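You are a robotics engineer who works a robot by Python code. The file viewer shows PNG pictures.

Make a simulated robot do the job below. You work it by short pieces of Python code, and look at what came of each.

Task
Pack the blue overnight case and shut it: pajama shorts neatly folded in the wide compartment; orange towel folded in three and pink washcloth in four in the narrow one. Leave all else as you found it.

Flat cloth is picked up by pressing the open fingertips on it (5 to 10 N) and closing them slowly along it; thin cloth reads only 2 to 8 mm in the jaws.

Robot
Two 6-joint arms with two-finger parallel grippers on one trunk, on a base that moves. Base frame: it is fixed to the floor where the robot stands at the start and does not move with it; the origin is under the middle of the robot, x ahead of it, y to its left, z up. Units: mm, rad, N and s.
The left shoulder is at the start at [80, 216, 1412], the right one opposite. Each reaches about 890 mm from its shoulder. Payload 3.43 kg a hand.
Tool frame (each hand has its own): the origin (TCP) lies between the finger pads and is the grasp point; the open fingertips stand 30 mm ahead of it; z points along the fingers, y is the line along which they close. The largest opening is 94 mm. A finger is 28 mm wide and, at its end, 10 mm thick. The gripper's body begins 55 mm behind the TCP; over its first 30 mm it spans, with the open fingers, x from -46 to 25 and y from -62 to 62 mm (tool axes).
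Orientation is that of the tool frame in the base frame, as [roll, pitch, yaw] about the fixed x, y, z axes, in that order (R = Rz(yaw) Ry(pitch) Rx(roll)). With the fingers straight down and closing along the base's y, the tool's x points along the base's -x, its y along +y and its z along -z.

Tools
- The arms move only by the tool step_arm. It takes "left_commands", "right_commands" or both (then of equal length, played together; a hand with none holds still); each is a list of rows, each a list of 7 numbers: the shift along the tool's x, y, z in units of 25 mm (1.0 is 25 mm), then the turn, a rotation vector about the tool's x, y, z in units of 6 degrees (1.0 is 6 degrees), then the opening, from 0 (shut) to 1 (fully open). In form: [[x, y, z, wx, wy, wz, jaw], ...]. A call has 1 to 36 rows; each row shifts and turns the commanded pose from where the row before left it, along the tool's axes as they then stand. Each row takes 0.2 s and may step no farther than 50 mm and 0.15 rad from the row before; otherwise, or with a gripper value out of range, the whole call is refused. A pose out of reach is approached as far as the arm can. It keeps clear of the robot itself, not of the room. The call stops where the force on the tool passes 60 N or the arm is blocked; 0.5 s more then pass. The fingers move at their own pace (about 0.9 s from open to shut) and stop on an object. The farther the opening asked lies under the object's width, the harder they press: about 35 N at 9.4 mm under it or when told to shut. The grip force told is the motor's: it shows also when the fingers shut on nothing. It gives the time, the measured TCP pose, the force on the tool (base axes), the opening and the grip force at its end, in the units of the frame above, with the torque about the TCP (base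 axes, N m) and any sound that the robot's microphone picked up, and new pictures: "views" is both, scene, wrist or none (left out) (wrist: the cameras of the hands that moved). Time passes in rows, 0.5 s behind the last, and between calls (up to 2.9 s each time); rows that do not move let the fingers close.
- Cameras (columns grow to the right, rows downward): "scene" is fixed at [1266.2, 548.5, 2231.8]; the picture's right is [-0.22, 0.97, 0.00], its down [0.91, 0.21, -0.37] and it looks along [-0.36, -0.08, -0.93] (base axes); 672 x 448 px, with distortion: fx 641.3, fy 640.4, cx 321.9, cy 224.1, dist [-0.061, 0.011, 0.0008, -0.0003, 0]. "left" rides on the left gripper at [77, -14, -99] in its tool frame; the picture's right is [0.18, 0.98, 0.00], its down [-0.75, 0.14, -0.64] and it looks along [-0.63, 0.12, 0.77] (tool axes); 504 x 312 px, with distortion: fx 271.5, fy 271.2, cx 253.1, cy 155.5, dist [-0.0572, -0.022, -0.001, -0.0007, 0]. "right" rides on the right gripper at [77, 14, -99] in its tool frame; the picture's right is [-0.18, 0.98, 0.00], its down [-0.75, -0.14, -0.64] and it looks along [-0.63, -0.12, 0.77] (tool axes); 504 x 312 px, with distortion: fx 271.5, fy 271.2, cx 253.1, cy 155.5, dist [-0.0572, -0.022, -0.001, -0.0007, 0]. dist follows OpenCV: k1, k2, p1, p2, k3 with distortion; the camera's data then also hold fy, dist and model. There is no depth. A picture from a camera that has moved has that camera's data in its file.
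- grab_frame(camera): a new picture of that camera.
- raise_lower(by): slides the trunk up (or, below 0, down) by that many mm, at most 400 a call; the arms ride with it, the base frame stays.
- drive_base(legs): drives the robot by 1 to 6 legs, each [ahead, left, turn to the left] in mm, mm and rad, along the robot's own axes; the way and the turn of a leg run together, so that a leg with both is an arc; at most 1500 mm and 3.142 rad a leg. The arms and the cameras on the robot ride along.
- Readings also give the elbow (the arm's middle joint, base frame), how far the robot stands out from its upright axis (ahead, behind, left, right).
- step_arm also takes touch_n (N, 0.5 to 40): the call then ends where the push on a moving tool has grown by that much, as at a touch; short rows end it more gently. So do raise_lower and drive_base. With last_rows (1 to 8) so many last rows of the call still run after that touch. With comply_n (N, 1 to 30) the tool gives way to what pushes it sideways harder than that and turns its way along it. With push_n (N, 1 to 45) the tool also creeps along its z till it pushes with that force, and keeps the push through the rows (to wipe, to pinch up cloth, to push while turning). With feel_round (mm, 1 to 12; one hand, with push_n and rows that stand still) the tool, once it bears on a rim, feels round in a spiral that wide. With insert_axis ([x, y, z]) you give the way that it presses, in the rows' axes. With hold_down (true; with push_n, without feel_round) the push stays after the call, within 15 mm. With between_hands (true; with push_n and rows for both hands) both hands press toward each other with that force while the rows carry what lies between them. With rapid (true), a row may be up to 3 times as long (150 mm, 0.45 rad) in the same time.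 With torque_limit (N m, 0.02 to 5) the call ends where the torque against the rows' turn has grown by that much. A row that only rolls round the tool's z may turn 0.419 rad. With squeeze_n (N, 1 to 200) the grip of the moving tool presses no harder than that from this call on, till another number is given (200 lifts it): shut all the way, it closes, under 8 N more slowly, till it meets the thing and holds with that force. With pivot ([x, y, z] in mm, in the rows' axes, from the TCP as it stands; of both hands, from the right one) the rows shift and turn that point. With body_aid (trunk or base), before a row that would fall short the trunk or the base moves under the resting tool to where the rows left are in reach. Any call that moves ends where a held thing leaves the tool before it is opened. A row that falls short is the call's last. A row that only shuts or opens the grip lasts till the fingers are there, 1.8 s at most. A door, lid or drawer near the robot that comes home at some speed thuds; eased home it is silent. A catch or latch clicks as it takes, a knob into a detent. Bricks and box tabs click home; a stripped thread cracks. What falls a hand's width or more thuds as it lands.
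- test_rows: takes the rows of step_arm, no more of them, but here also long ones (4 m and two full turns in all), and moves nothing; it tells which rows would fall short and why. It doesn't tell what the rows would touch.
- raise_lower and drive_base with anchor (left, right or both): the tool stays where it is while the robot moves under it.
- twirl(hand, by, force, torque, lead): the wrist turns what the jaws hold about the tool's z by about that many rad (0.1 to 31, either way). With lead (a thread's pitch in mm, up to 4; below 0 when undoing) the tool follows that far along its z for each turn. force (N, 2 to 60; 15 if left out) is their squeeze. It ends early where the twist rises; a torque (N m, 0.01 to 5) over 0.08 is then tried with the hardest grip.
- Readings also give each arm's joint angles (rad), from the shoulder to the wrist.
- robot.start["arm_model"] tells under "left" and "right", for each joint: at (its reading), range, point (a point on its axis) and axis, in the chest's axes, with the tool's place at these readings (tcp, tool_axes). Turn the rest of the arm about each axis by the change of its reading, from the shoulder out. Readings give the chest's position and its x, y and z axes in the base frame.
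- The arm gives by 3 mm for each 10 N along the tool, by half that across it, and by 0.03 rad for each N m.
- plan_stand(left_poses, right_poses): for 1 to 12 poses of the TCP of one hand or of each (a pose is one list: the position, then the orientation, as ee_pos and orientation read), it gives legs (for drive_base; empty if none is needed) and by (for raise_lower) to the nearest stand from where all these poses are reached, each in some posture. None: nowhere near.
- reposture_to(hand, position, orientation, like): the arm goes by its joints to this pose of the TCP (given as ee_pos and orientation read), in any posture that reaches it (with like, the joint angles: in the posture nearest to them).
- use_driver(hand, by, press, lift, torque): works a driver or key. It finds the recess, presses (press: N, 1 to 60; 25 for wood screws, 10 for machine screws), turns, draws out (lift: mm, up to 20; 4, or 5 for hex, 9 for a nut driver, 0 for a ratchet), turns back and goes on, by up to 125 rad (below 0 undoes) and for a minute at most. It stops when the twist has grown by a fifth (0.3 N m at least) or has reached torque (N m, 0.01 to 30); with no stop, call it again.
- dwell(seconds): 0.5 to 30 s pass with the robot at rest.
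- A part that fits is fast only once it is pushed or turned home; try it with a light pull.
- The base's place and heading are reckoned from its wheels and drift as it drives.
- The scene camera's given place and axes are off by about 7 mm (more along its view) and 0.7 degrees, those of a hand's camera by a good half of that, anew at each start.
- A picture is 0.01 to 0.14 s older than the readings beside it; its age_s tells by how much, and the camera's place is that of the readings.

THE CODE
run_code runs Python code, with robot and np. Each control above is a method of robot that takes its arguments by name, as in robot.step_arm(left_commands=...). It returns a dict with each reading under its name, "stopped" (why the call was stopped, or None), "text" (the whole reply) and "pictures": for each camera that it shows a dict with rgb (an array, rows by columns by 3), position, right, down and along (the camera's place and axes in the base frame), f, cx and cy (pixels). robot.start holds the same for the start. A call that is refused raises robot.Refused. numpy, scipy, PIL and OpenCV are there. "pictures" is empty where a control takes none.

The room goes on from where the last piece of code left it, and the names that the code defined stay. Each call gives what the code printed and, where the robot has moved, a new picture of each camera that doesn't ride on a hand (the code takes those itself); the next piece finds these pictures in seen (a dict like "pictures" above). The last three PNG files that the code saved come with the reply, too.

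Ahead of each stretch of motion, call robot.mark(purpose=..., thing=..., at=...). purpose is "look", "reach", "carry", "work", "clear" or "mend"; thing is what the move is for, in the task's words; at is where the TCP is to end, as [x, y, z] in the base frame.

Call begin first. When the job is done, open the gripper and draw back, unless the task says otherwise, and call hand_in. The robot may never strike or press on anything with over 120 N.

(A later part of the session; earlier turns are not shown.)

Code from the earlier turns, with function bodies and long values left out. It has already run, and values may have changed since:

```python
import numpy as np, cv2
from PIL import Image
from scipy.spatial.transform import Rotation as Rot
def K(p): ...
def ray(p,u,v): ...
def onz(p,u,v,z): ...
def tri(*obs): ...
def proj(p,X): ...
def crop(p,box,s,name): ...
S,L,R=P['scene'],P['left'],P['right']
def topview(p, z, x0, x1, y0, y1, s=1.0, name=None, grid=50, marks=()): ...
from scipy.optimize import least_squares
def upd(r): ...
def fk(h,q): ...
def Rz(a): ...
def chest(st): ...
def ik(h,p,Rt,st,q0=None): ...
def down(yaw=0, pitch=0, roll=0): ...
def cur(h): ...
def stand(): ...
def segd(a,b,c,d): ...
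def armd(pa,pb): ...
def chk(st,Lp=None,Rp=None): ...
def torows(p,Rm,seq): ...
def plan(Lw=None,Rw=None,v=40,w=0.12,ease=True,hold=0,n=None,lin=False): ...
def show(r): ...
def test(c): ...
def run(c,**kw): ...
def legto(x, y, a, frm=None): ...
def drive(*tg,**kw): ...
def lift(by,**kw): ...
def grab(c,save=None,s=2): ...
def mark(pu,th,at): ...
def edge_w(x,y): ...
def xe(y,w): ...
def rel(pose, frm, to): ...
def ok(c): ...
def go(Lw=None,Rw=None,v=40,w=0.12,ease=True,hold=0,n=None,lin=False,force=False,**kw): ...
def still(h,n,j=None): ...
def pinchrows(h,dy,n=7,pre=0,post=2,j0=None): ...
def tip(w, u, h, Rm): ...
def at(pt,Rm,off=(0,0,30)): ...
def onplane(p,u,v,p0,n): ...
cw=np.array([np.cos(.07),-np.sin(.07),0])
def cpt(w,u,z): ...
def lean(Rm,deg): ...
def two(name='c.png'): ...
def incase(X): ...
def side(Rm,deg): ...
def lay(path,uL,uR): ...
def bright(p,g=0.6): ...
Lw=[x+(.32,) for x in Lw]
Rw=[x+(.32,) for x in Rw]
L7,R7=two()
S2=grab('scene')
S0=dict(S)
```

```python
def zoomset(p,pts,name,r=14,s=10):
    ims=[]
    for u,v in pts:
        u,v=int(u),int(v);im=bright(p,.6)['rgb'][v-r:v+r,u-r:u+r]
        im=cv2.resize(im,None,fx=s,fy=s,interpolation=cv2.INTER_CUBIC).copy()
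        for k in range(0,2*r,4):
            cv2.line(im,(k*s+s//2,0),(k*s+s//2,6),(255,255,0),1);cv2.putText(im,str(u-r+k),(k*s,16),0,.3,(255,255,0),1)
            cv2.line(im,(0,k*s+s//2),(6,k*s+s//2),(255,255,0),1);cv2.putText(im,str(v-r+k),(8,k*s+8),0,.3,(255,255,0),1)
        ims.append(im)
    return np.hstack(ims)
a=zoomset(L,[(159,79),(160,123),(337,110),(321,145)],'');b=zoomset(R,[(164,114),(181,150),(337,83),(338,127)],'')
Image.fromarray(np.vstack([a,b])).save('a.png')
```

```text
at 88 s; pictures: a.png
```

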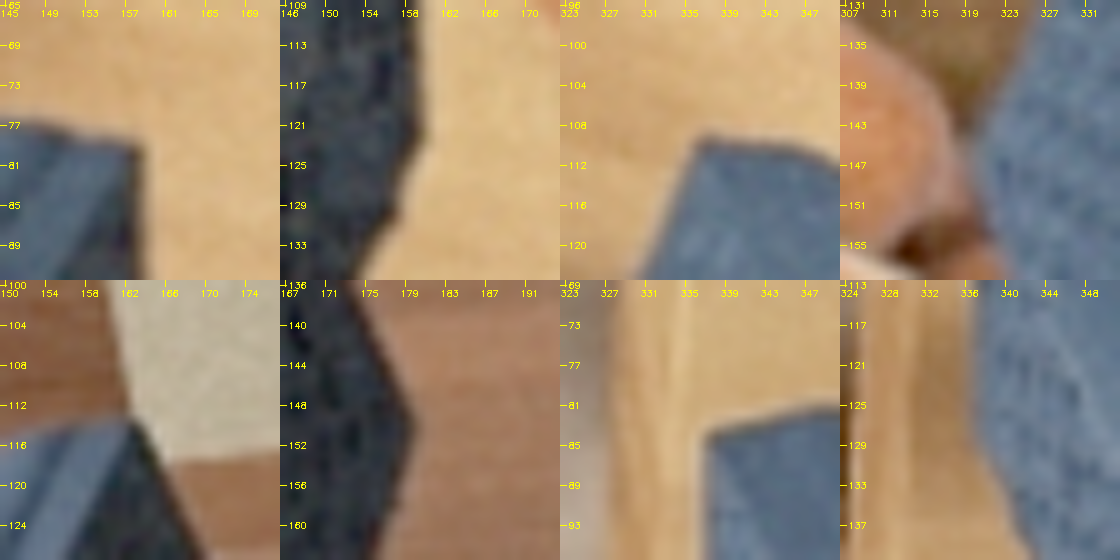

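```python
tipsO={'left':[(159,78.5),(160.3,122),(336.2,109.2),(319.8,144.5)],'right':[(163,113.3),(180.3,149.5),(337,83.6),(337.2,128)]}
scr={'left':[(86,219.7),(165.3,229.8),(343.8,248),(406.3,253.2)],'right':[(90,254.7),(149,250.2),(318.3,233.2),(394.8,223.8)]}
def corr(p,x):
    q=dict(p);A=np.array([p['right'],p['down'],p['along']],float)
    q['position']=np.array(p['position'],float)+x[:3]@A
    B=Rot.from_rotvec(np.radians(x[3:6])).as_matrix().T@A
    q['right'],q['down'],q['along']=B;return q
def res(x):
    o=[];a,sx,sz,s1,s2,tz,hw=x[12:]
    for i,(h,p) in enumerate((('left',L),('right',R))):
        q=corr(p,x[6*i:6*i+6]);pp=np.array(robot.start[h+'_ee_pos']);Rm=Rot.from_euler('xyz',robot.start[h+'_orientation']).as_matrix()
        X=[[xx,y,tz] for y in(-hw,hw) for xx in (a,-a)]+[[sx,y,sz] for y in(-s1,-s2,s2,s1)]
        o+=list(((proj(q,pp+np.array(X)@Rm.T)-np.array(tipsO[h]+scr[h]))/.6).ravel())
        o+=list(x[6*i:6*i+3]/3)+list(x[6*i+3:6*i+6]/.3)
    return o+[(tz-30)/.5,(hw-47)/.7]
s=least_squares(res,np.r_[np.zeros(12),13,25,-45,45,25,30,47])
print(s.x,np.abs(s.fun).max())
CAL={'left':s.x[:6],'right':s.x[6:12]}
def grab(c,save=None,s=2):
    p=robot.grab_frame(camera=c)['pictures'][c]
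    if c in CAL: p=corr(p,CAL[c])
    if save:
        im=Image.fromarray(p['rgb']);im.resize((im.width*s,im.height*s),Image.LANCZOS).save(save)
    return p
L7c,R7c=corr(L7,CAL['left']),corr(R7,CAL['right'])
for nm,a,b in (('near right',(R7c,214,91.5),(188.3,290.5)),('hem',(R7c,431,77),(136.3,381.3)),('waistL',(L7c,51.5,37.5),(265.5,427.5))):
    for z in (795,810): print(nm,z,incase(onz(*a,z)),incase(onz(S2,*b,z)))
print('rim',incase(onz(L7c,366,182,890)),incase(onz(S2,324.5,295,890)))
```

```text
[  3.939  -1.037   0.735  -0.231   0.072  -0.046   0.638  -3.52   -1.366
   0.277  -0.066  -0.265  13.175  24.951 -63.331  37.981  20.828  29.932
  46.981] 2.5108152311737326
near right 795 [ 70.5 298.1 795. ] [ 55.6 266.2 795. ]
near right 810 [ 73.2 304.6 810. ] [ 58.7 270.6 810. ]
hem 795 [305.8 267.5 795. ] [284.6 231.1 795. ]
hem 810 [295.2 275.7 810. ] [285.3 235.8 810. ]
waistL 795 [319.7 591.8 795. ] [292.8 536.2 795. ]
waistL 810 [307.8 585.  810. ] [293.4 537.7 810. ]
rim [ -1.7 622.4 890. ] [ -1.6 579.1 890. ]
at 88 s; pictures: none, as the robot has not moved
```

```python
def hand(yaw,ln,cam,sd=0):
    # closing in the vertical plane of heading yaw; ln: fingers lean ahead; cam=+1 camera on the right side, -1 on the left; sd: fingers lean left
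    return Rz(np.radians(yaw))@Rot.from_euler('y',-np.radians(ln)).as_matrix()@Rot.from_euler('x',np.radians(sd)).as_matrix()@down(90*cam)
s0=stand();s1=list(s0);s1[3]-=100
Rs=hand(-4,28,-1)
Rl=hand(-15,50,1)
a=([850,590,975],Rl,.45);b=(at(cpt(262,445,860),Rs),Rs,.1)
chk(s1,a,b);chk(s1,None,(at(cpt(283,445,812),Rs),Rs));chk(s1,None,(at(cpt(285,360,812),Rs),Rs))
mark('mend','pajama shorts',at(cpt(285,360,812),Rs))
go([rel(a,s1,s0)],[rel(b,s1,s0)])
lift(-100)
R7=grab('right','a.png')
S2=grab('scene');crop(bright(S2),(60,220,360,448),4,'b.png')
```

```text
left err 0.0 [ 0.5  -0.39  0.    2.49  0.52 -1.38  0.98] elbow [432. 509. 979.]
   right err 0.0 [-0.42  0.72  0.    0.93 -0.21 -1.21  2.03] elbow [ 748.  215. 1080.]
   gap 330
   right err 0.0 [-0.41  0.89  0.    0.45 -0.24 -0.9   2.09] elbow [ 785.  224. 1128.]
   right err 0.0 [-0.27  0.71  0.    0.8  -0.15 -1.04  1.89] elbow [ 757.  176. 1077.]
TEST FAIL 9 rows: left hand would fall short: row 9 (row 9: the arm would meet the robot's body; short by 14.0 mm and 0.052 rad; no clear posture reaches the last pose from here; it does with the base 0.0 mm ahead and 100.0 to the left; it does with the tool turned by [-0.07, 0.209, -0.14] rad about the base axes; with body_aid the robot looks for a place from which the rows are in reach)
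Traceback (most recent call last):
  File "code47", line 11, in <module>
    go([rel(a,s1,s0)],[rel(b,s1,s0)])
    ~~^^^^^^^^^^^^^^^^^^^^^^^^^^^^^^^
  File "code10", line 8, in go
    if not ok(c) and not force: raise RuntimeError('would fall short')
                                ^^^^^^^^^^^^^^^^^^^^^^^^^^^^^^^^^^^^^^
RuntimeError: would fall short
at 88 s; pictures: scene
```

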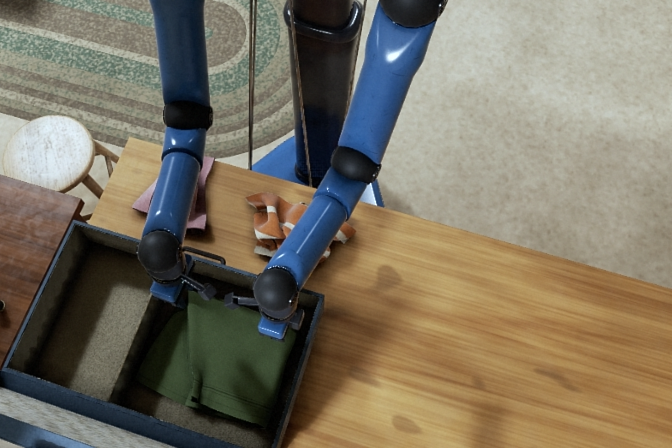

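```python
a=([885,545,970],hand(-15,45,1),.45)
go([rel(a,s1,s0)],[rel(b,s1,s0)])
lift(-100)
R7=grab('right','a.png')
S2=grab('scene');crop(bright(S2),(60,220,360,448),4,'b.png')
```

```text
left: [884.8, 544.5, 1070.2] o[-2.36, 0.0, -1.833] F[0.8, 0.3, 0.8] w43.3 g0.0
right: [1143.2, 319.0, 987.2] o[2.648, -0.005, 1.494] F[-2.0, 0.2, -0.7] w10.1 g0.0
stand [432.7, 342.5, -0.067] chest z 1429.6 t 90.1 stopped: None
  | left joints allow a turn about the tool's z of: [4.189, -1.745]
  | right joints allow a turn about the tool's z of: [0.873, -5.061]
left: [884.8, 544.5, 970.5] o[-2.36, 0.002, -1.833] F[0.8, 0.8, 2.3] w43.3 g0.2
right: [1143.4, 319.1, 887.6] o[2.648, -0.005, 1.494] F[-2.7, 0.8, -1.2] w10.1 g0.1
stand [432.7, 342.5, -0.067] chest z 1329.7 t 91.9 stopped: None
at 92 s; pictures: scene, a.png, b.png
```

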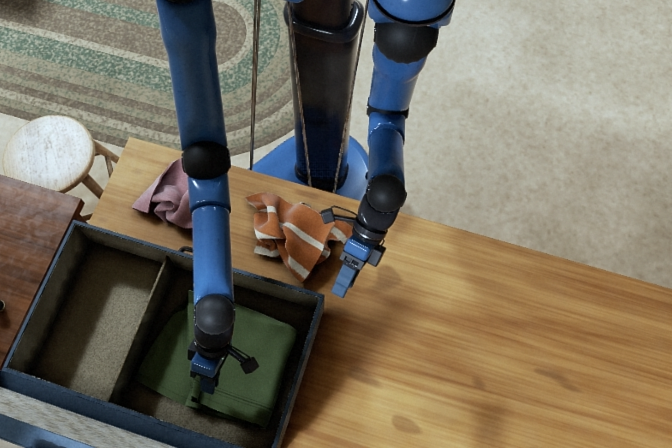

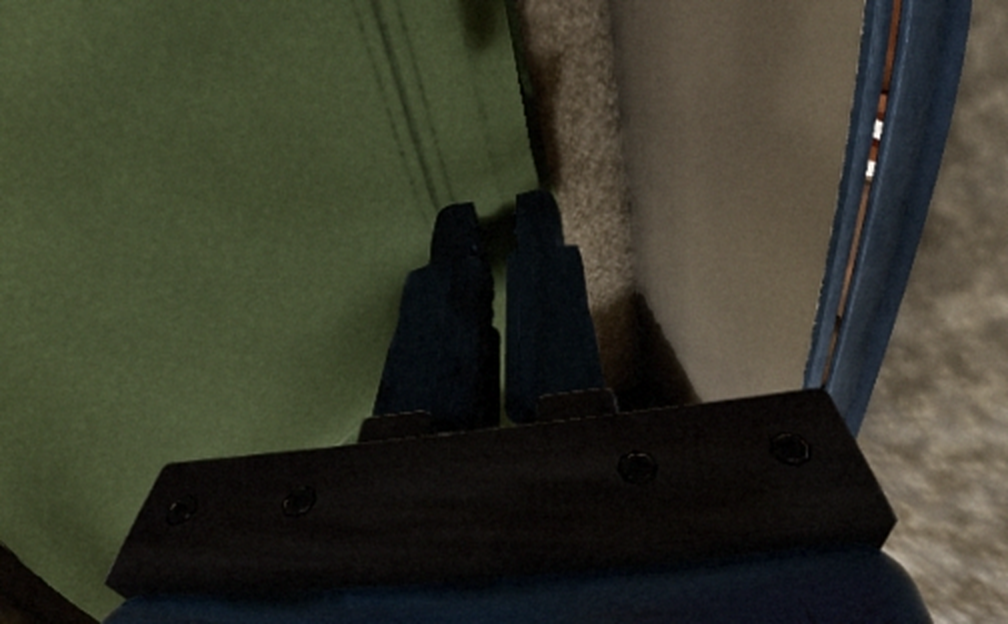

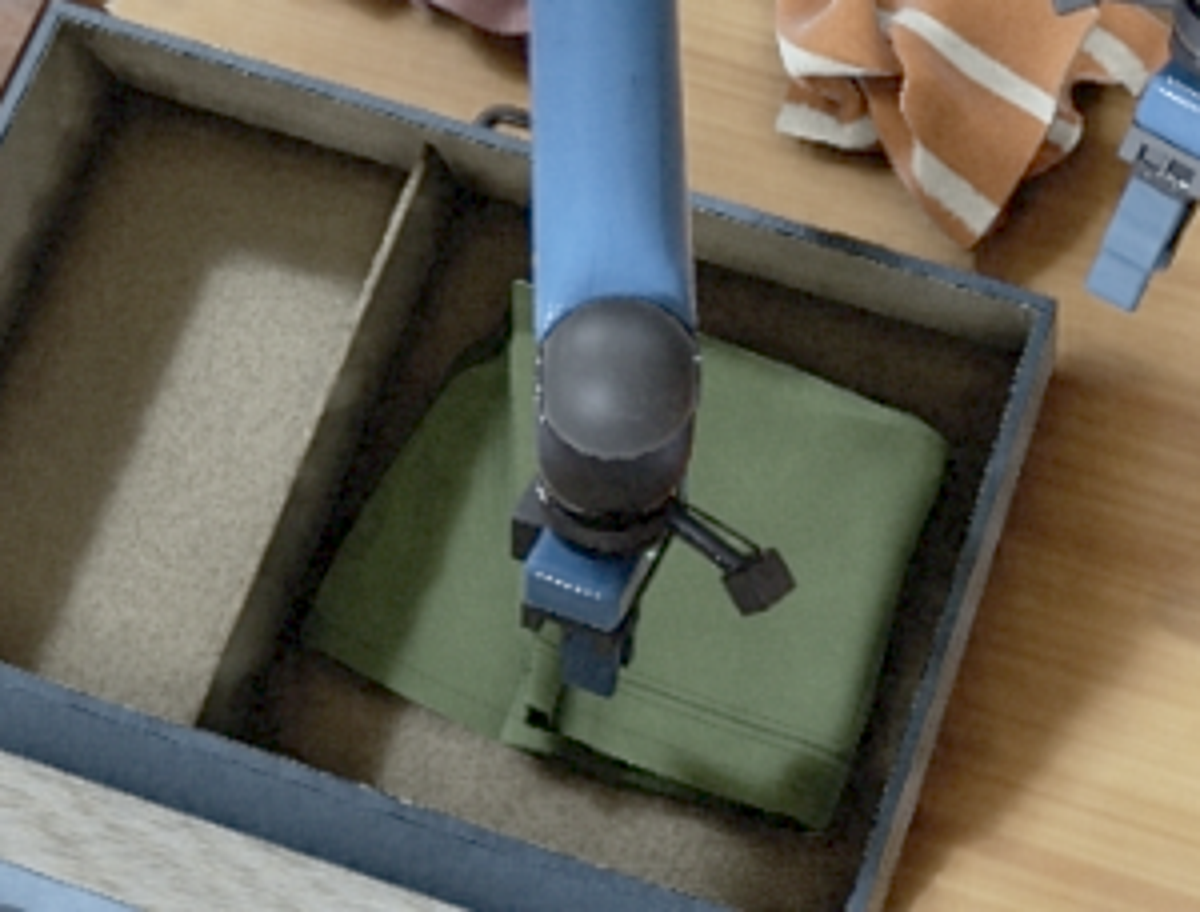

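```python
go(None,[(at(cpt(288,448,827),Rs),Rs,.1)],v=15)
R8=grab('right');crop(bright(R8,.6),(0,0,504,312),2,'a.png')
crop(bright(R7,.6),(0,0,504,312),2,'b.png')
```

```text
left: [884.8, 544.5, 970.2] o[-2.36, 0.0, -1.833] F[0.7, 0.8, 2.4] w43.3 g0.0
right: [1168.9, 320.6, 853.6] o[2.655, -0.002, 1.503] F[-2.4, 0.8, -1.5] w10.1 g0.0
stand [432.7, 342.5, -0.067] chest z 1329.7 t 93.5 stopped: None
  | right joints allow a turn about the tool's z of: [0.873, -5.061]
at 93 s; pictures: scene, a.png, b.png
```

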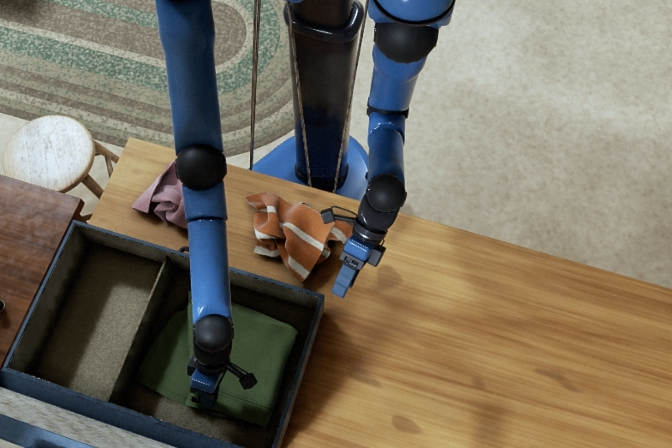

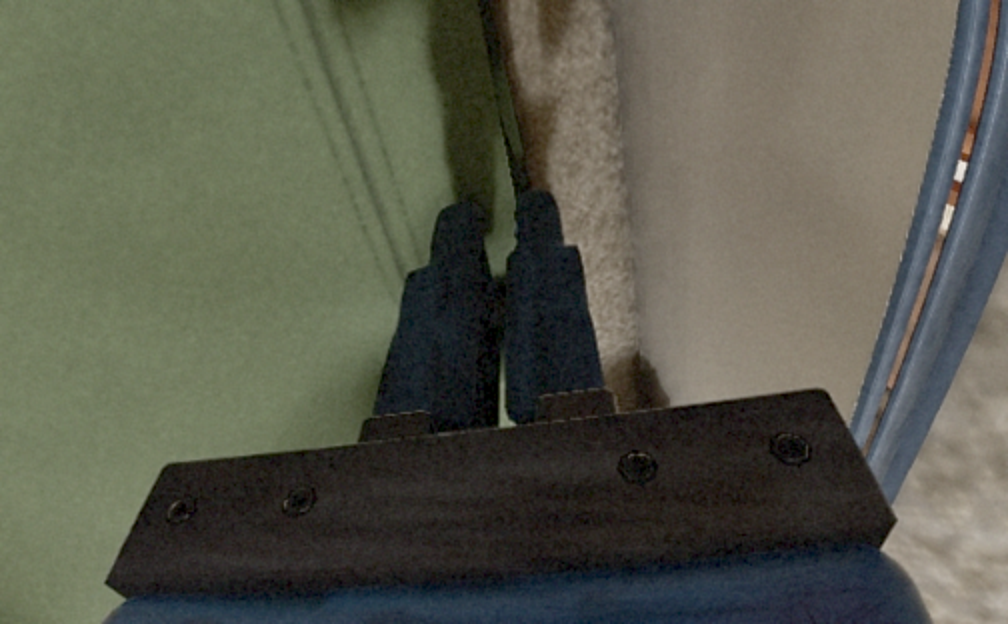

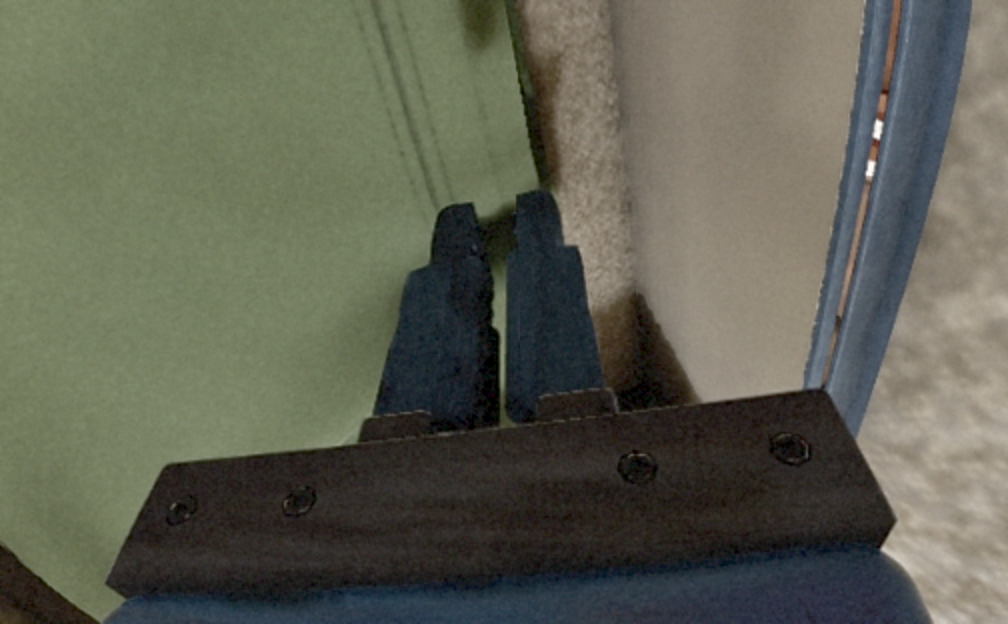

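```python
for z in (800,810,820):
    print(z,[incase(onz(R7,u/2,v/2,z)) for u,v in((373,2),(435,200))],[incase(onz(R8,u/2,v/2,z)) for u,v in((303,2),(400,270))], 'edge',incase(onz(R7,268,85,z)),incase(onz(R8,255,85,z)))
print('floor',[(z,incase(onz(R7,310,75,z)),incase(onz(R8,311,75,z))) for z in (780,790)])
```

```text
800 [array([263. , 503.5, 800. ]), array([263.4, 434.6, 800. ])] [array([262.4, 515.1, 800. ]), array([262. , 436.8, 800. ])] edge [307.1 429.7 800. ] [305.9 454.5 800. ]
810 [array([260.4, 504.6, 810. ]), array([260.8, 439.5, 810. ])] [array([261.1, 515.9, 810. ]), array([260.6, 442.9, 810. ])] edge [302.2 434.9 810. ] [301.6 459.5 810. ]
820 [array([257.9, 505.8, 820. ]), array([258.3, 444.5, 820. ])] [array([259.7, 516.8, 820. ]), array([259.3, 449. , 820. ])] edge [297.2 440.1 820. ] [297.3 464.4 820. ]
floor [(780, array([363. , 411.8, 780. ]), array([363.7, 434.6, 780. ])), (790, array([355.7, 417.4, 790. ]), array([356.5, 440.2, 790. ]))]
at 93 s; pictures: none, as the robot has not moved
```

```python
go(None,[(at(cpt(286,440,820),Rs),Rs,.1),(at(cpt(286,368,818),Rs),Rs,.1)],v=12,lin=True)
R8=grab('right');crop(bright(R8,.6),(0,0,504,312),2,'a.png')
S2=grab('scene');crop(bright(S2),(100,280,300,448),6,'b.png')
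```

```text
left: [884.8, 544.5, 970.1] o[-2.36, 0.0, -1.833] F[0.8, 0.9, 2.5] w43.3 g0.1
right: [1162.8, 241.6, 845.0] o[2.653, 0.005, 1.504] F[-0.7, 2.5, -2.3] w9.1 g0.1
stand [432.7, 342.5, -0.067] chest z 1329.7 t 95.6 stopped: None
  | right joints allow a turn about the tool's z of: [1.047, -4.887]
at 96 s; pictures: scene, a.png, b.png
```

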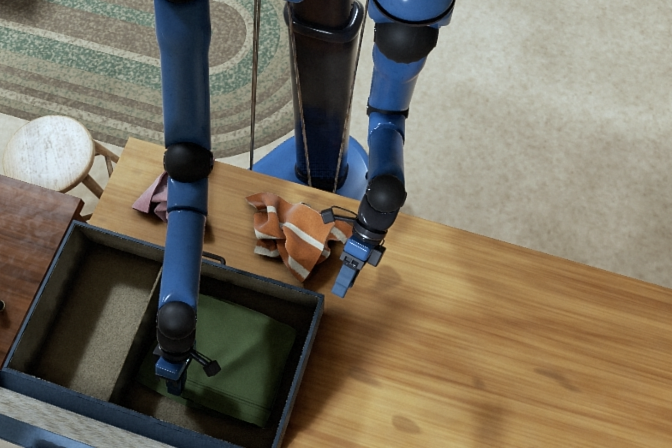

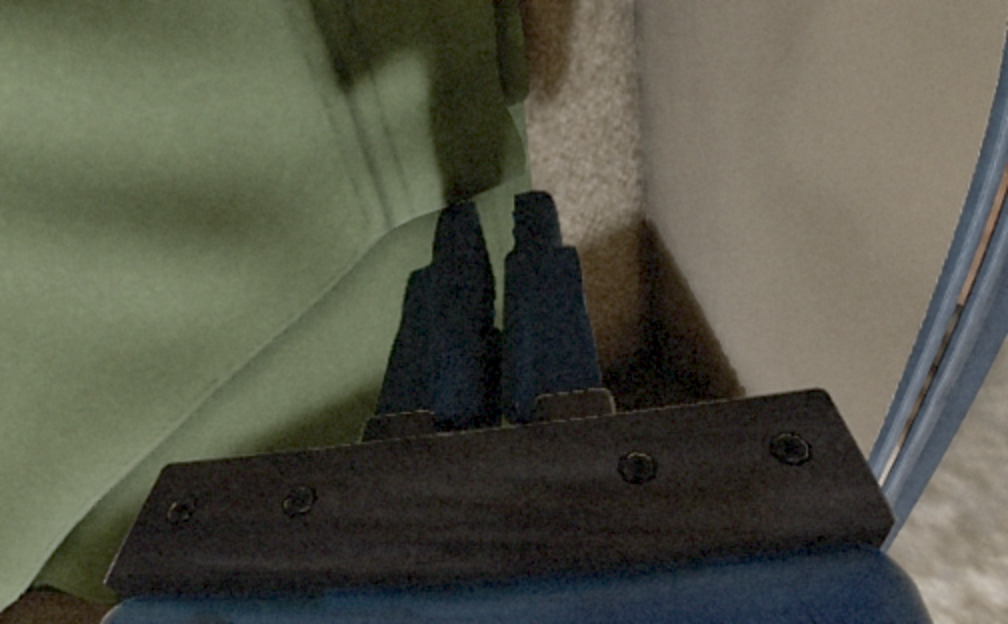

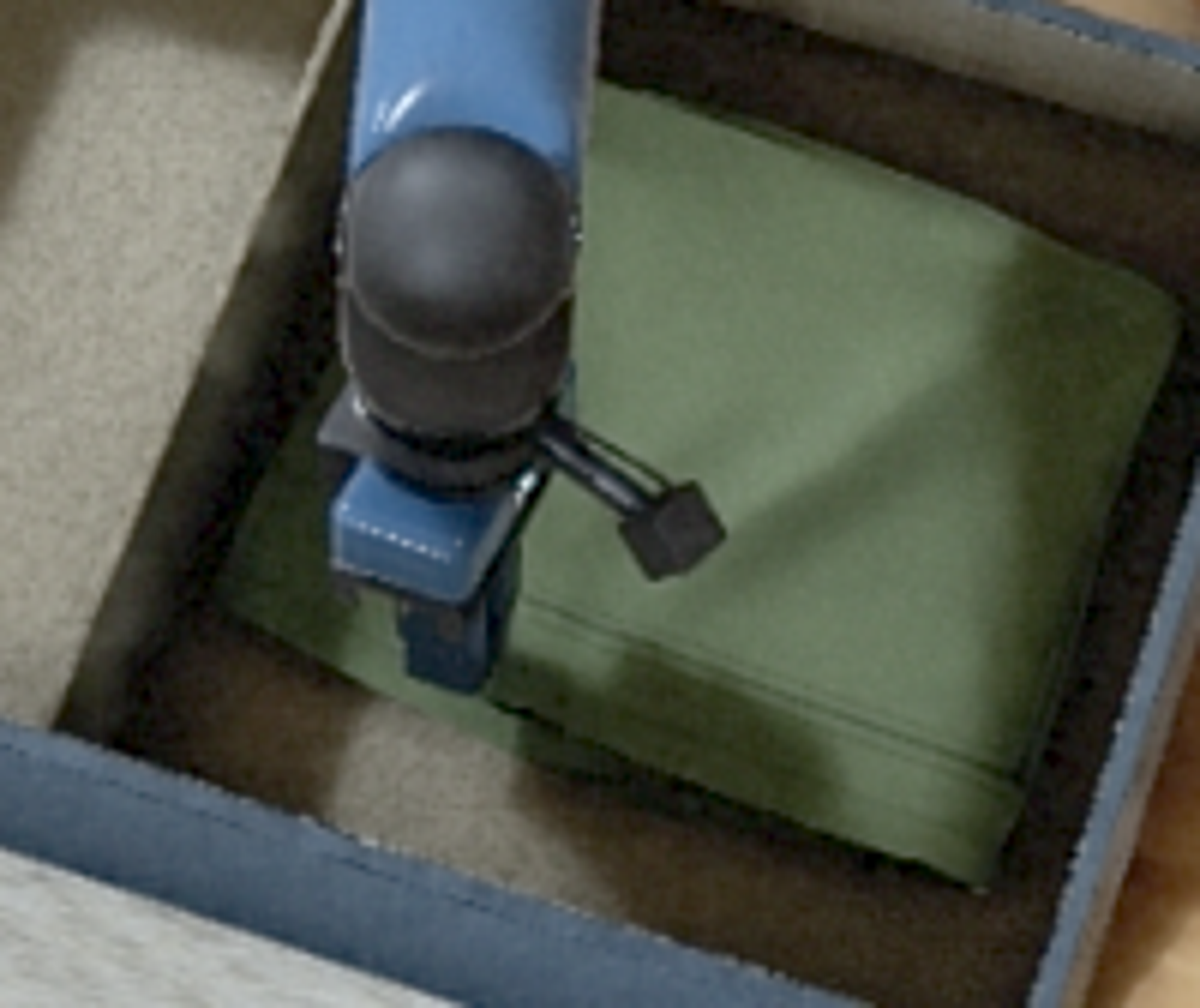

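```python
mark('reach','orange towel',[675,270,815])
Rc1=hand(25,14,-1)
go(None,[(at(cpt(250,362,885),Rs),Rs,.2),([1000,255,950],hand(10,20,-1),.35),([905,262,955],Rc1,.45)],v=38)
s0=stand()
tg=np.array([s0[0],s0[1],0])-cw*235
drive((tg[0],tg[1],-4))
L8,R8=two()
S3=grab('scene');crop(bright(S3,.8),(100,150,400,448),4,'b.png')
```

```text
left: [884.7, 544.5, 970.2] o[-2.36, 0.0, -1.833] F[0.9, 1.1, 2.4] w43.3 g0.1
right: [903.9, 262.1, 954.8] o[2.894, 0.003, 2.007] F[-2.6, 1.6, -1.3] w42.2 g0.1
stand [432.7, 342.5, -0.067] chest z 1329.7 t 98.3 stopped: None
  | right joints allow a turn about the tool's z of: [1.396, -4.363]
left: [654.0, 559.8, 968.9] o[-2.36, 0.0, -1.833] F[1.0, 0.8, 3.1] w43.3 g0.0
right: [673.6, 277.8, 953.1] o[2.897, 0.002, 2.007] F[-2.6, 0.9, -0.4] w42.2 g0.0
stand [199.6, 356.3, -0.065] chest z 1329.6 t 100.2 stopped: None
at 100 s; pictures: scene, c.png, b.png
```

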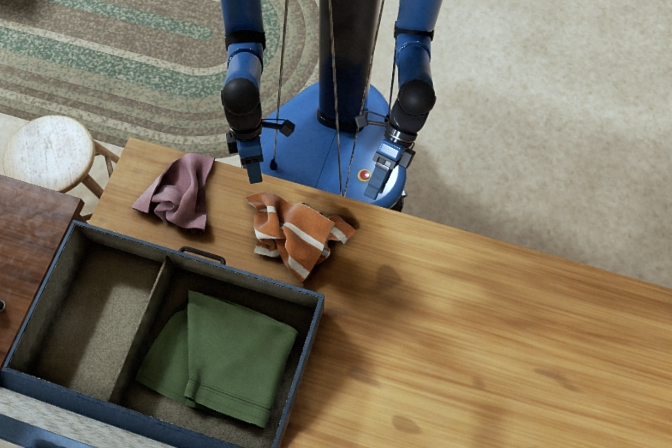

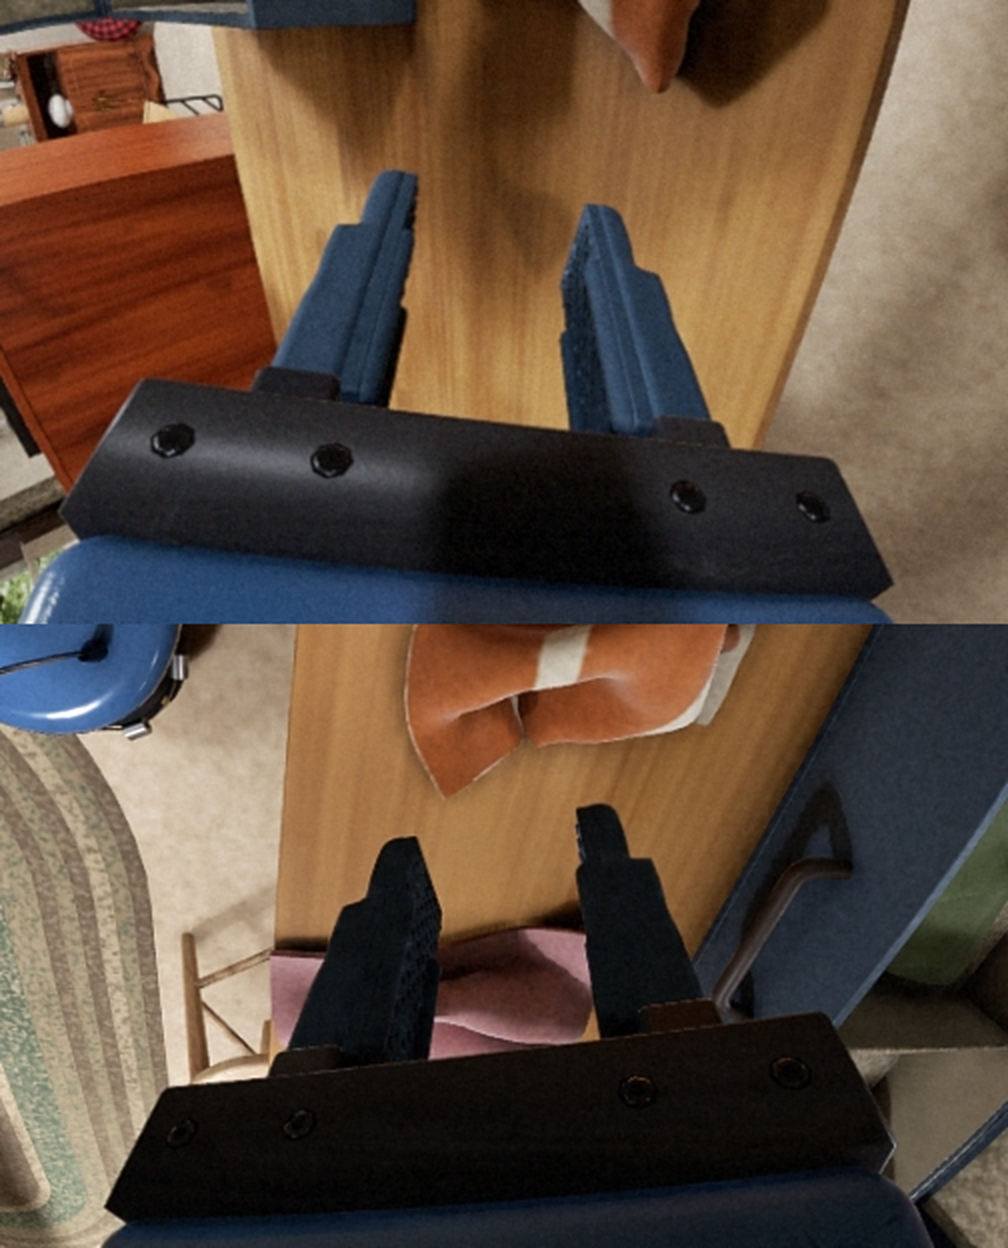

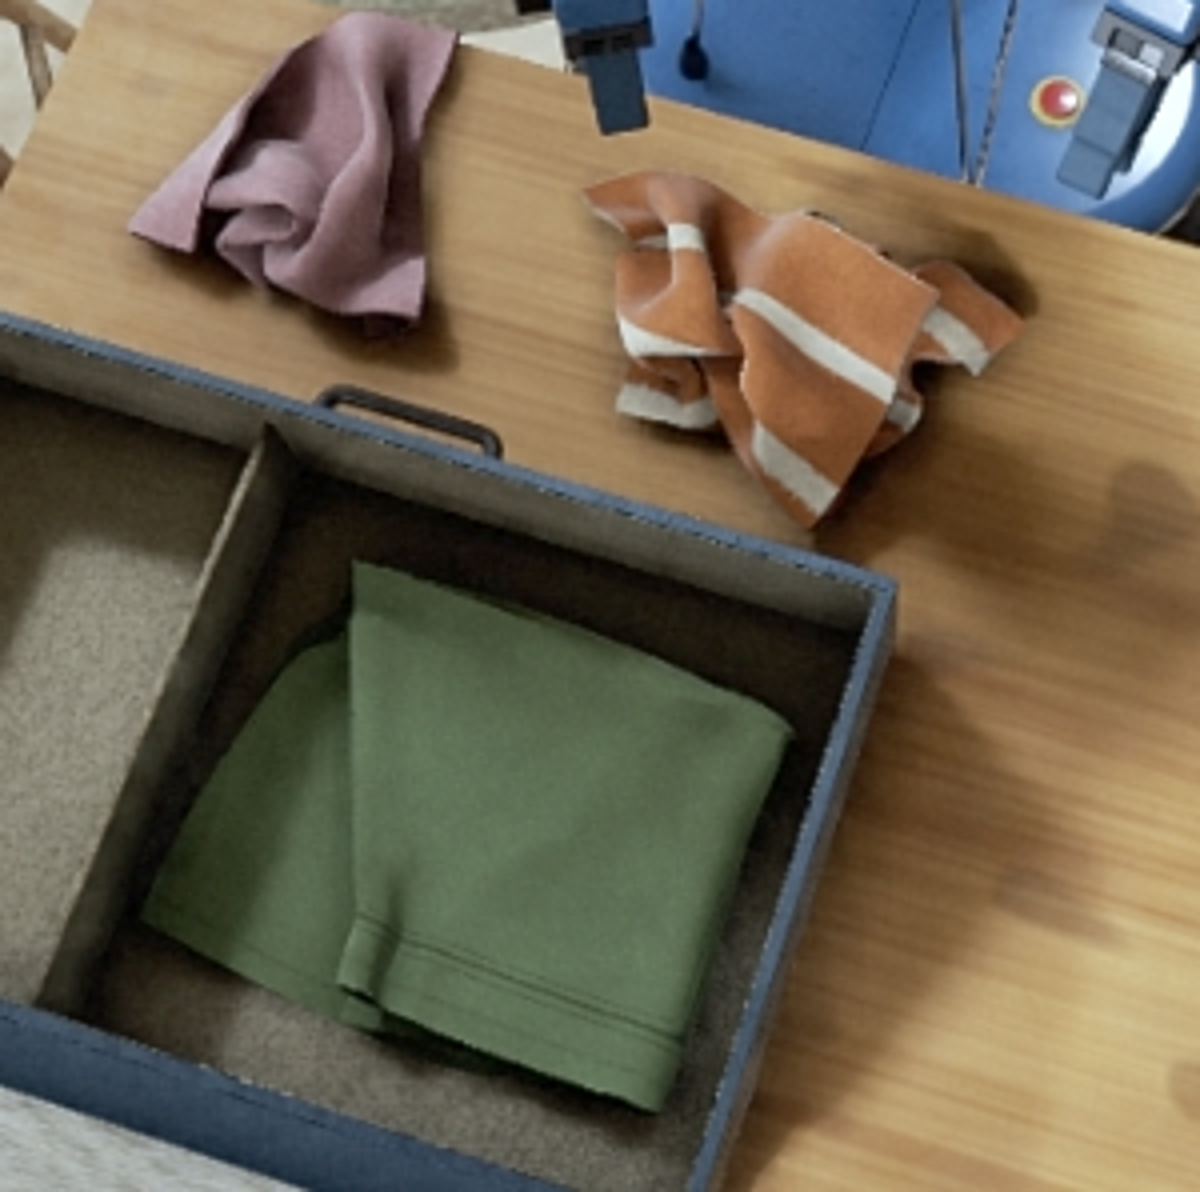

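```python
def shifted(p,d):
    q=dict(p);q['position']=np.array(p['position'],float)+d;return q
print('case corner bottom',onz(L8,207,11,780),'R8 table edge',onz(R8,146,5,780),onz(R8,137,160,780))
print('table edge L8',onz(L8,447,5,780),onz(L8,380,215,780),'scene',[onz(S,u,v,780).round() for u,v in((250,169.5),(400,212.5))])
for z in (783,790,800): print(z,'C1',onz(R8,222.5,87,z),onz(S3,245.8,197.8,z),'C4',onz(L8,331,46,z),onz(S3,356,230,z))
for z in (810,825,840): print(z,'C4',onz(L8,331,46,z),onz(S3,356,230,z),'C2',onz(S3,334.5,222.5,z))
topview(R8,790,580,900,150,400,3,'a.png',25)
```

```text
case corner bottom [919.91  507.843 780.   ] R8 table edge [612.705 308.622 780.   ] [608.038 141.261 780.   ]
table edge L8 [622.34  495.406 780.   ] [630.021 709.659 780.   ] scene [array([597., 208., 780.]), array([629., 599., 780.])]
783 C1 [691.597 245.065 783.   ] [676.622 219.405 783.   ] C4 [717.585 537.301 783.   ] [699.252 502.727 783.   ]
790 C1 [690.071 247.718 790.   ] [679.471 220.995 790.   ] C4 [713.765 536.296 790.   ] [701.992 502.949 790.   ]
800 C1 [687.892 251.508 800.   ] [683.54  223.266 800.   ] C4 [708.308 534.86  800.   ] [705.905 503.265 800.   ]
810 C4 [702.85  533.424 810.   ] [709.818 503.58  810.   ] C2 [702.504 449.553 810.   ]
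825 C4 [694.664 531.269 825.   ] [715.688 504.054 825.   ] C2 [708.451 450.597 825.   ]
840 C4 [686.478 529.115 840.   ] [721.558 504.528 840.   ] C2 [714.398 451.641 840.   ]
at 100 s; pictures: a.png
```

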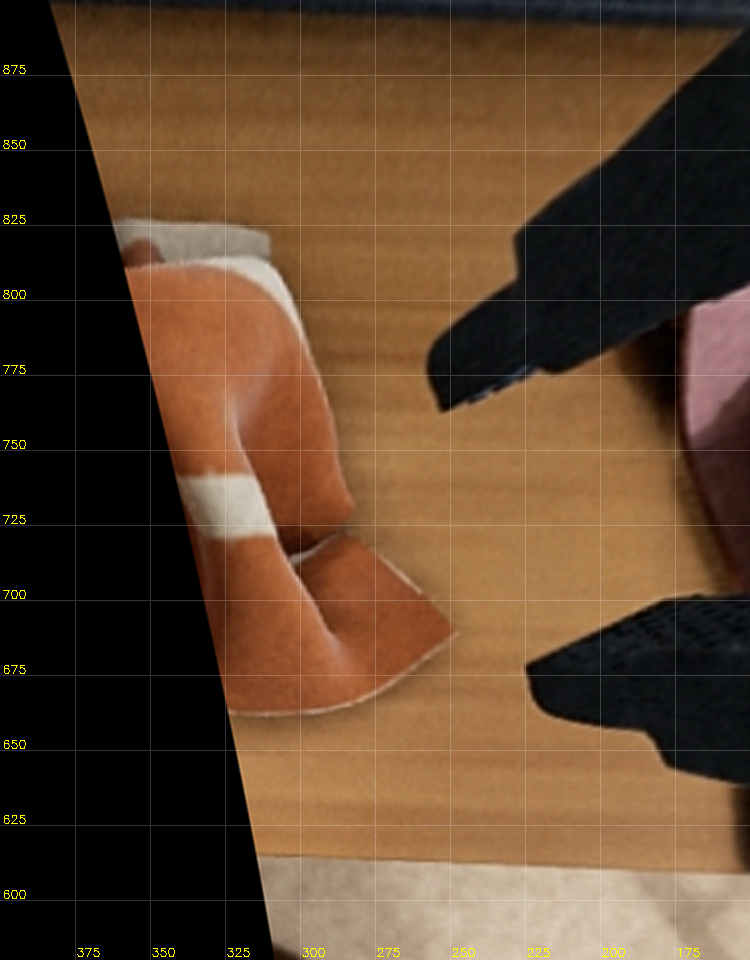

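```python
Rc2=hand(-20,58,1);Rc1=hand(32,14,-1)
a=(at([652,484,862],Rc2),Rc2,.45);b=(at([672,268,850],Rc1),Rc1,.45)
chk(stand(),a,b)
go([a],[b],v=30)
L9,R9=two()
```

```text
left err 0.0 [-0.02 -0.52  0.    2.18  0.36 -0.7   1.15] elbow [146. 578. 995.]
   right err 0.0 [-0.34  0.1   0.    1.93  0.07 -1.79  1.31] elbow [334. 156. 971.]
   gap 232
left: [626.4, 493.2, 878.6] o[-2.126, -0.002, -1.922] F[1.0, 0.2, 1.8] w43.3 g0.1
right: [663.5, 264.5, 880.3] o[2.899, 0.002, 2.126] F[-1.7, 0.6, -0.2] w42.2 g0.1
stand [199.1, 356.3, -0.065] chest z 1329.7 t 102.4 stopped: None
  | left joints allow a turn about the tool's z of: [4.014, -1.745]
  | right joints allow a turn about the tool's z of: [1.571, -4.189]
at 102 s; pictures: scene, c.png
```

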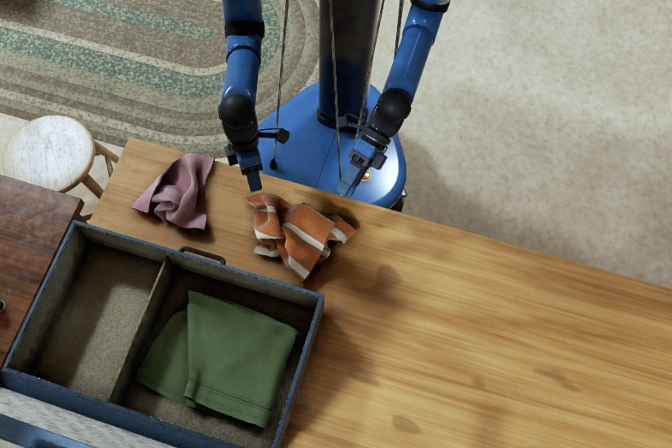

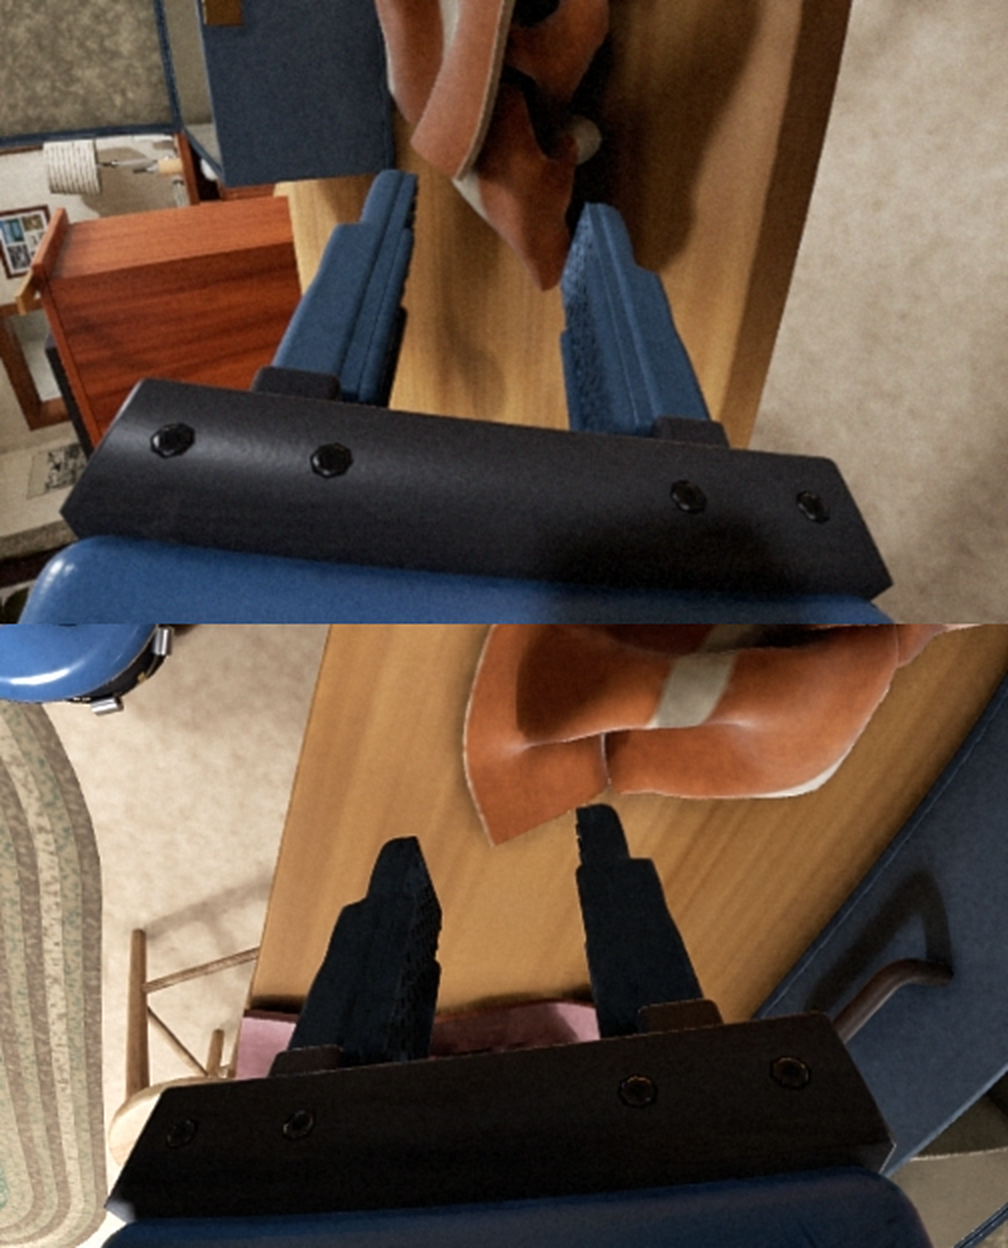

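```python
S3=grab('scene')
print('C1',tri((R8,222.5,87),(R9,247,111.5)))
print('fold',tri((R8,261.5,57),(R9,304.5,84)))
print('C4',tri((L8,331,46),(L9,275,145)))
C4=tri((L8,331,46),(L9,275,145))[0];print('scene off',C4-onz(S3,356,230,C4[2]))
C1=tri((R8,222.5,87),(R9,247,111.5))[0];print('scene off',C1-onz(S3,245.8,197.8,C1[2]))
Sx=shifted(S3,np.array([5,29,0]))
print('C2',tri((Sx,334.5,222.5),(L9,230,89)))
print('C2',tri((shifted(S3,np.array([10,29,0])),334.5,222.5),(L9,230,89)))
crop(bright(L9,.7),(170,0,330,160),6,'a.png')
crop(bright(R9,.7),(200,0,360,160),6,'b.png')
```

```text
C1 (array([690.4, 246.9, 788.4]), [0.2, 0.2])
fold (array([717.7, 286.9, 805.6]), [1.2, 1.2])
C4 (array([712.1, 535.9, 793. ]), [0.0, 0.0])
scene off [ 8.934 32.857  0.   ]
scene off [11.58  26.269 -0.   ]
C2 (array([717.4, 480.8, 835.3]), [0.5, 0.5])
C2 (array([721.5, 481.1, 833.1]), [0.9, 0.9])
at 102 s; pictures: a.png, b.png
```

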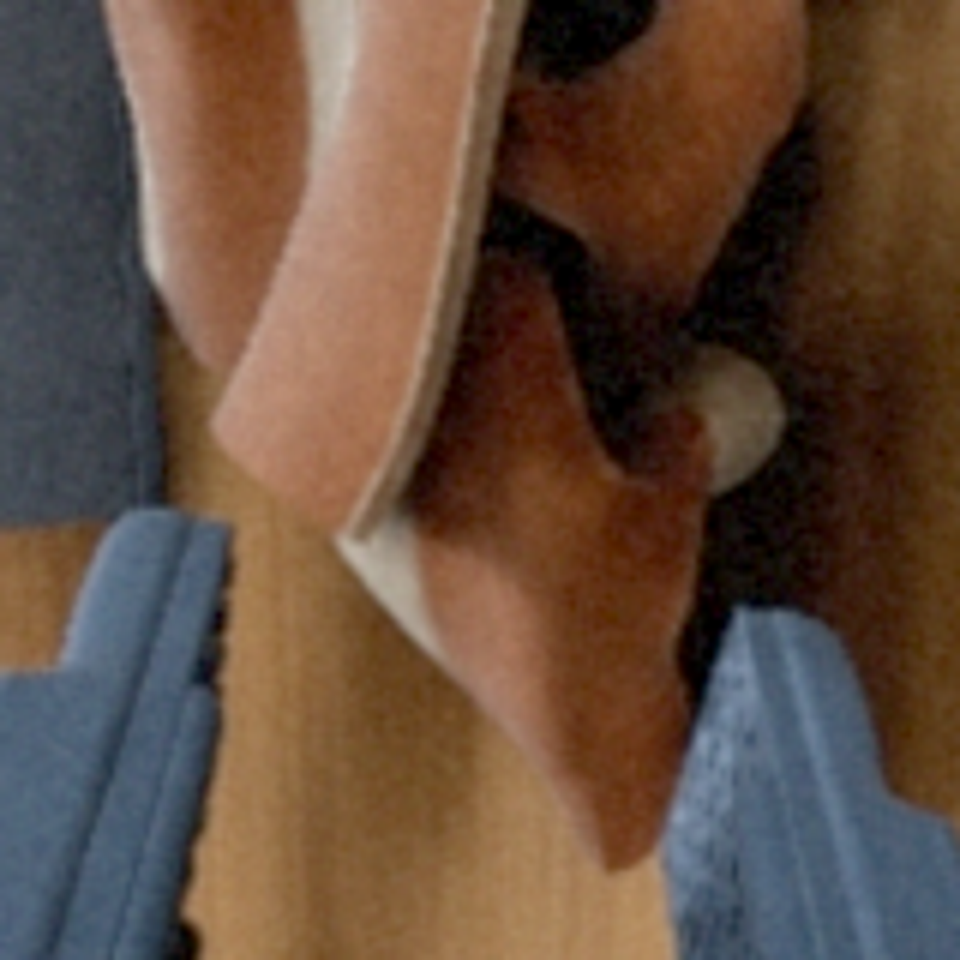

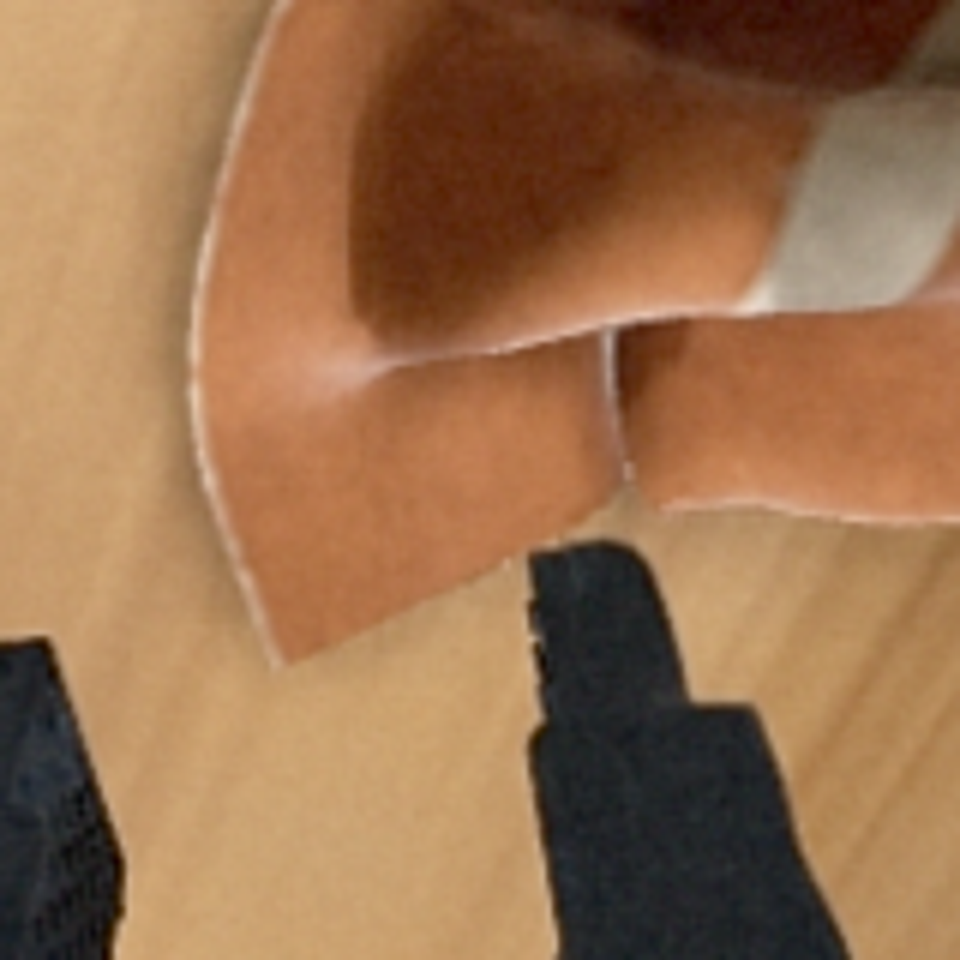

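```python
Sx=shifted(S3,np.array([9.5,29.5,0]))
def edgept(pa,uv,pb,uv1,uv2):
    o,d1=ray(pb,*uv1);_,d2=ray(pb,*uv2);return onplane(pa,*uv,o,np.cross(d1,d2)).round(1)
for uv in((227.5,89),(236.5,72),(243,48),(248,22),(251.5,0)): print(edgept(L9,uv,Sx,(334.5,222.5),(305,204)))
print('long',edgept(L9,(205.5,71),Sx,(334.5,222.5),(323.5,246)))
for uv in((335,215),(329,219)): 
    print([ (z,(proj(L9,onz(Sx,*uv,z))[0]-[170,0])*6) for z in (795,805,815,825)])
```

```text
[722.3 482.  834.8]
[715.3 468.5 830.1]
[707.8 450.8 828.4]
[701.  433.6 828.1]
[695.9 420.3 828.4]
long [768.  471.7 832.7]
[(795, array([751.149, 486.392])), (805, array([669.783, 494.548])), (815, array([586.921, 502.984])), (825, array([502.606, 511.699]))]
[(795, array([686.868, 382.961])), (805, array([607.687, 390.784])), (815, array([527.106, 398.906])), (825, array([445.167, 407.327]))]
at 102 s; pictures: none, as the robot has not moved
```

```python
Rc2=hand(-23,70,1);Rc1=hand(2,0,-1)
E=np.array([713,462,821.5]);zt=Rc2[:,2]
pg=at(E,Rc2,(0,14,6))
mark('reach','orange towel',pg)
go([(pg-zt*52+[0,0,4],Rc2,.3),(pg-zt*32,Rc2,.3)],[(at([688,270,815],hand(8,3,-1)),hand(8,3,-1),.45),(at([691,270,797],Rc1),Rc1,.45)],v=20)
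L9,R9=two()
```

```text
left: [684.7, 473.5, 847.6] o[-1.92, 0.002, -1.969] F[0.9, 1.2, 4.0] w28.3 g0.1
right: [690.3, 270.5, 827.1] o[-3.14, -0.004, 1.604] F[-1.0, 0.7, -0.1] w42.2 g0.1
stand [199.1, 356.3, -0.065] chest z 1329.7 t 104.3 stopped: None
  | left joints allow a turn about the tool's z of: [3.665, -2.269]
  | right joints allow a turn about the tool's z of: [1.047, -4.712]
at 104 s; pictures: scene, c.png
```

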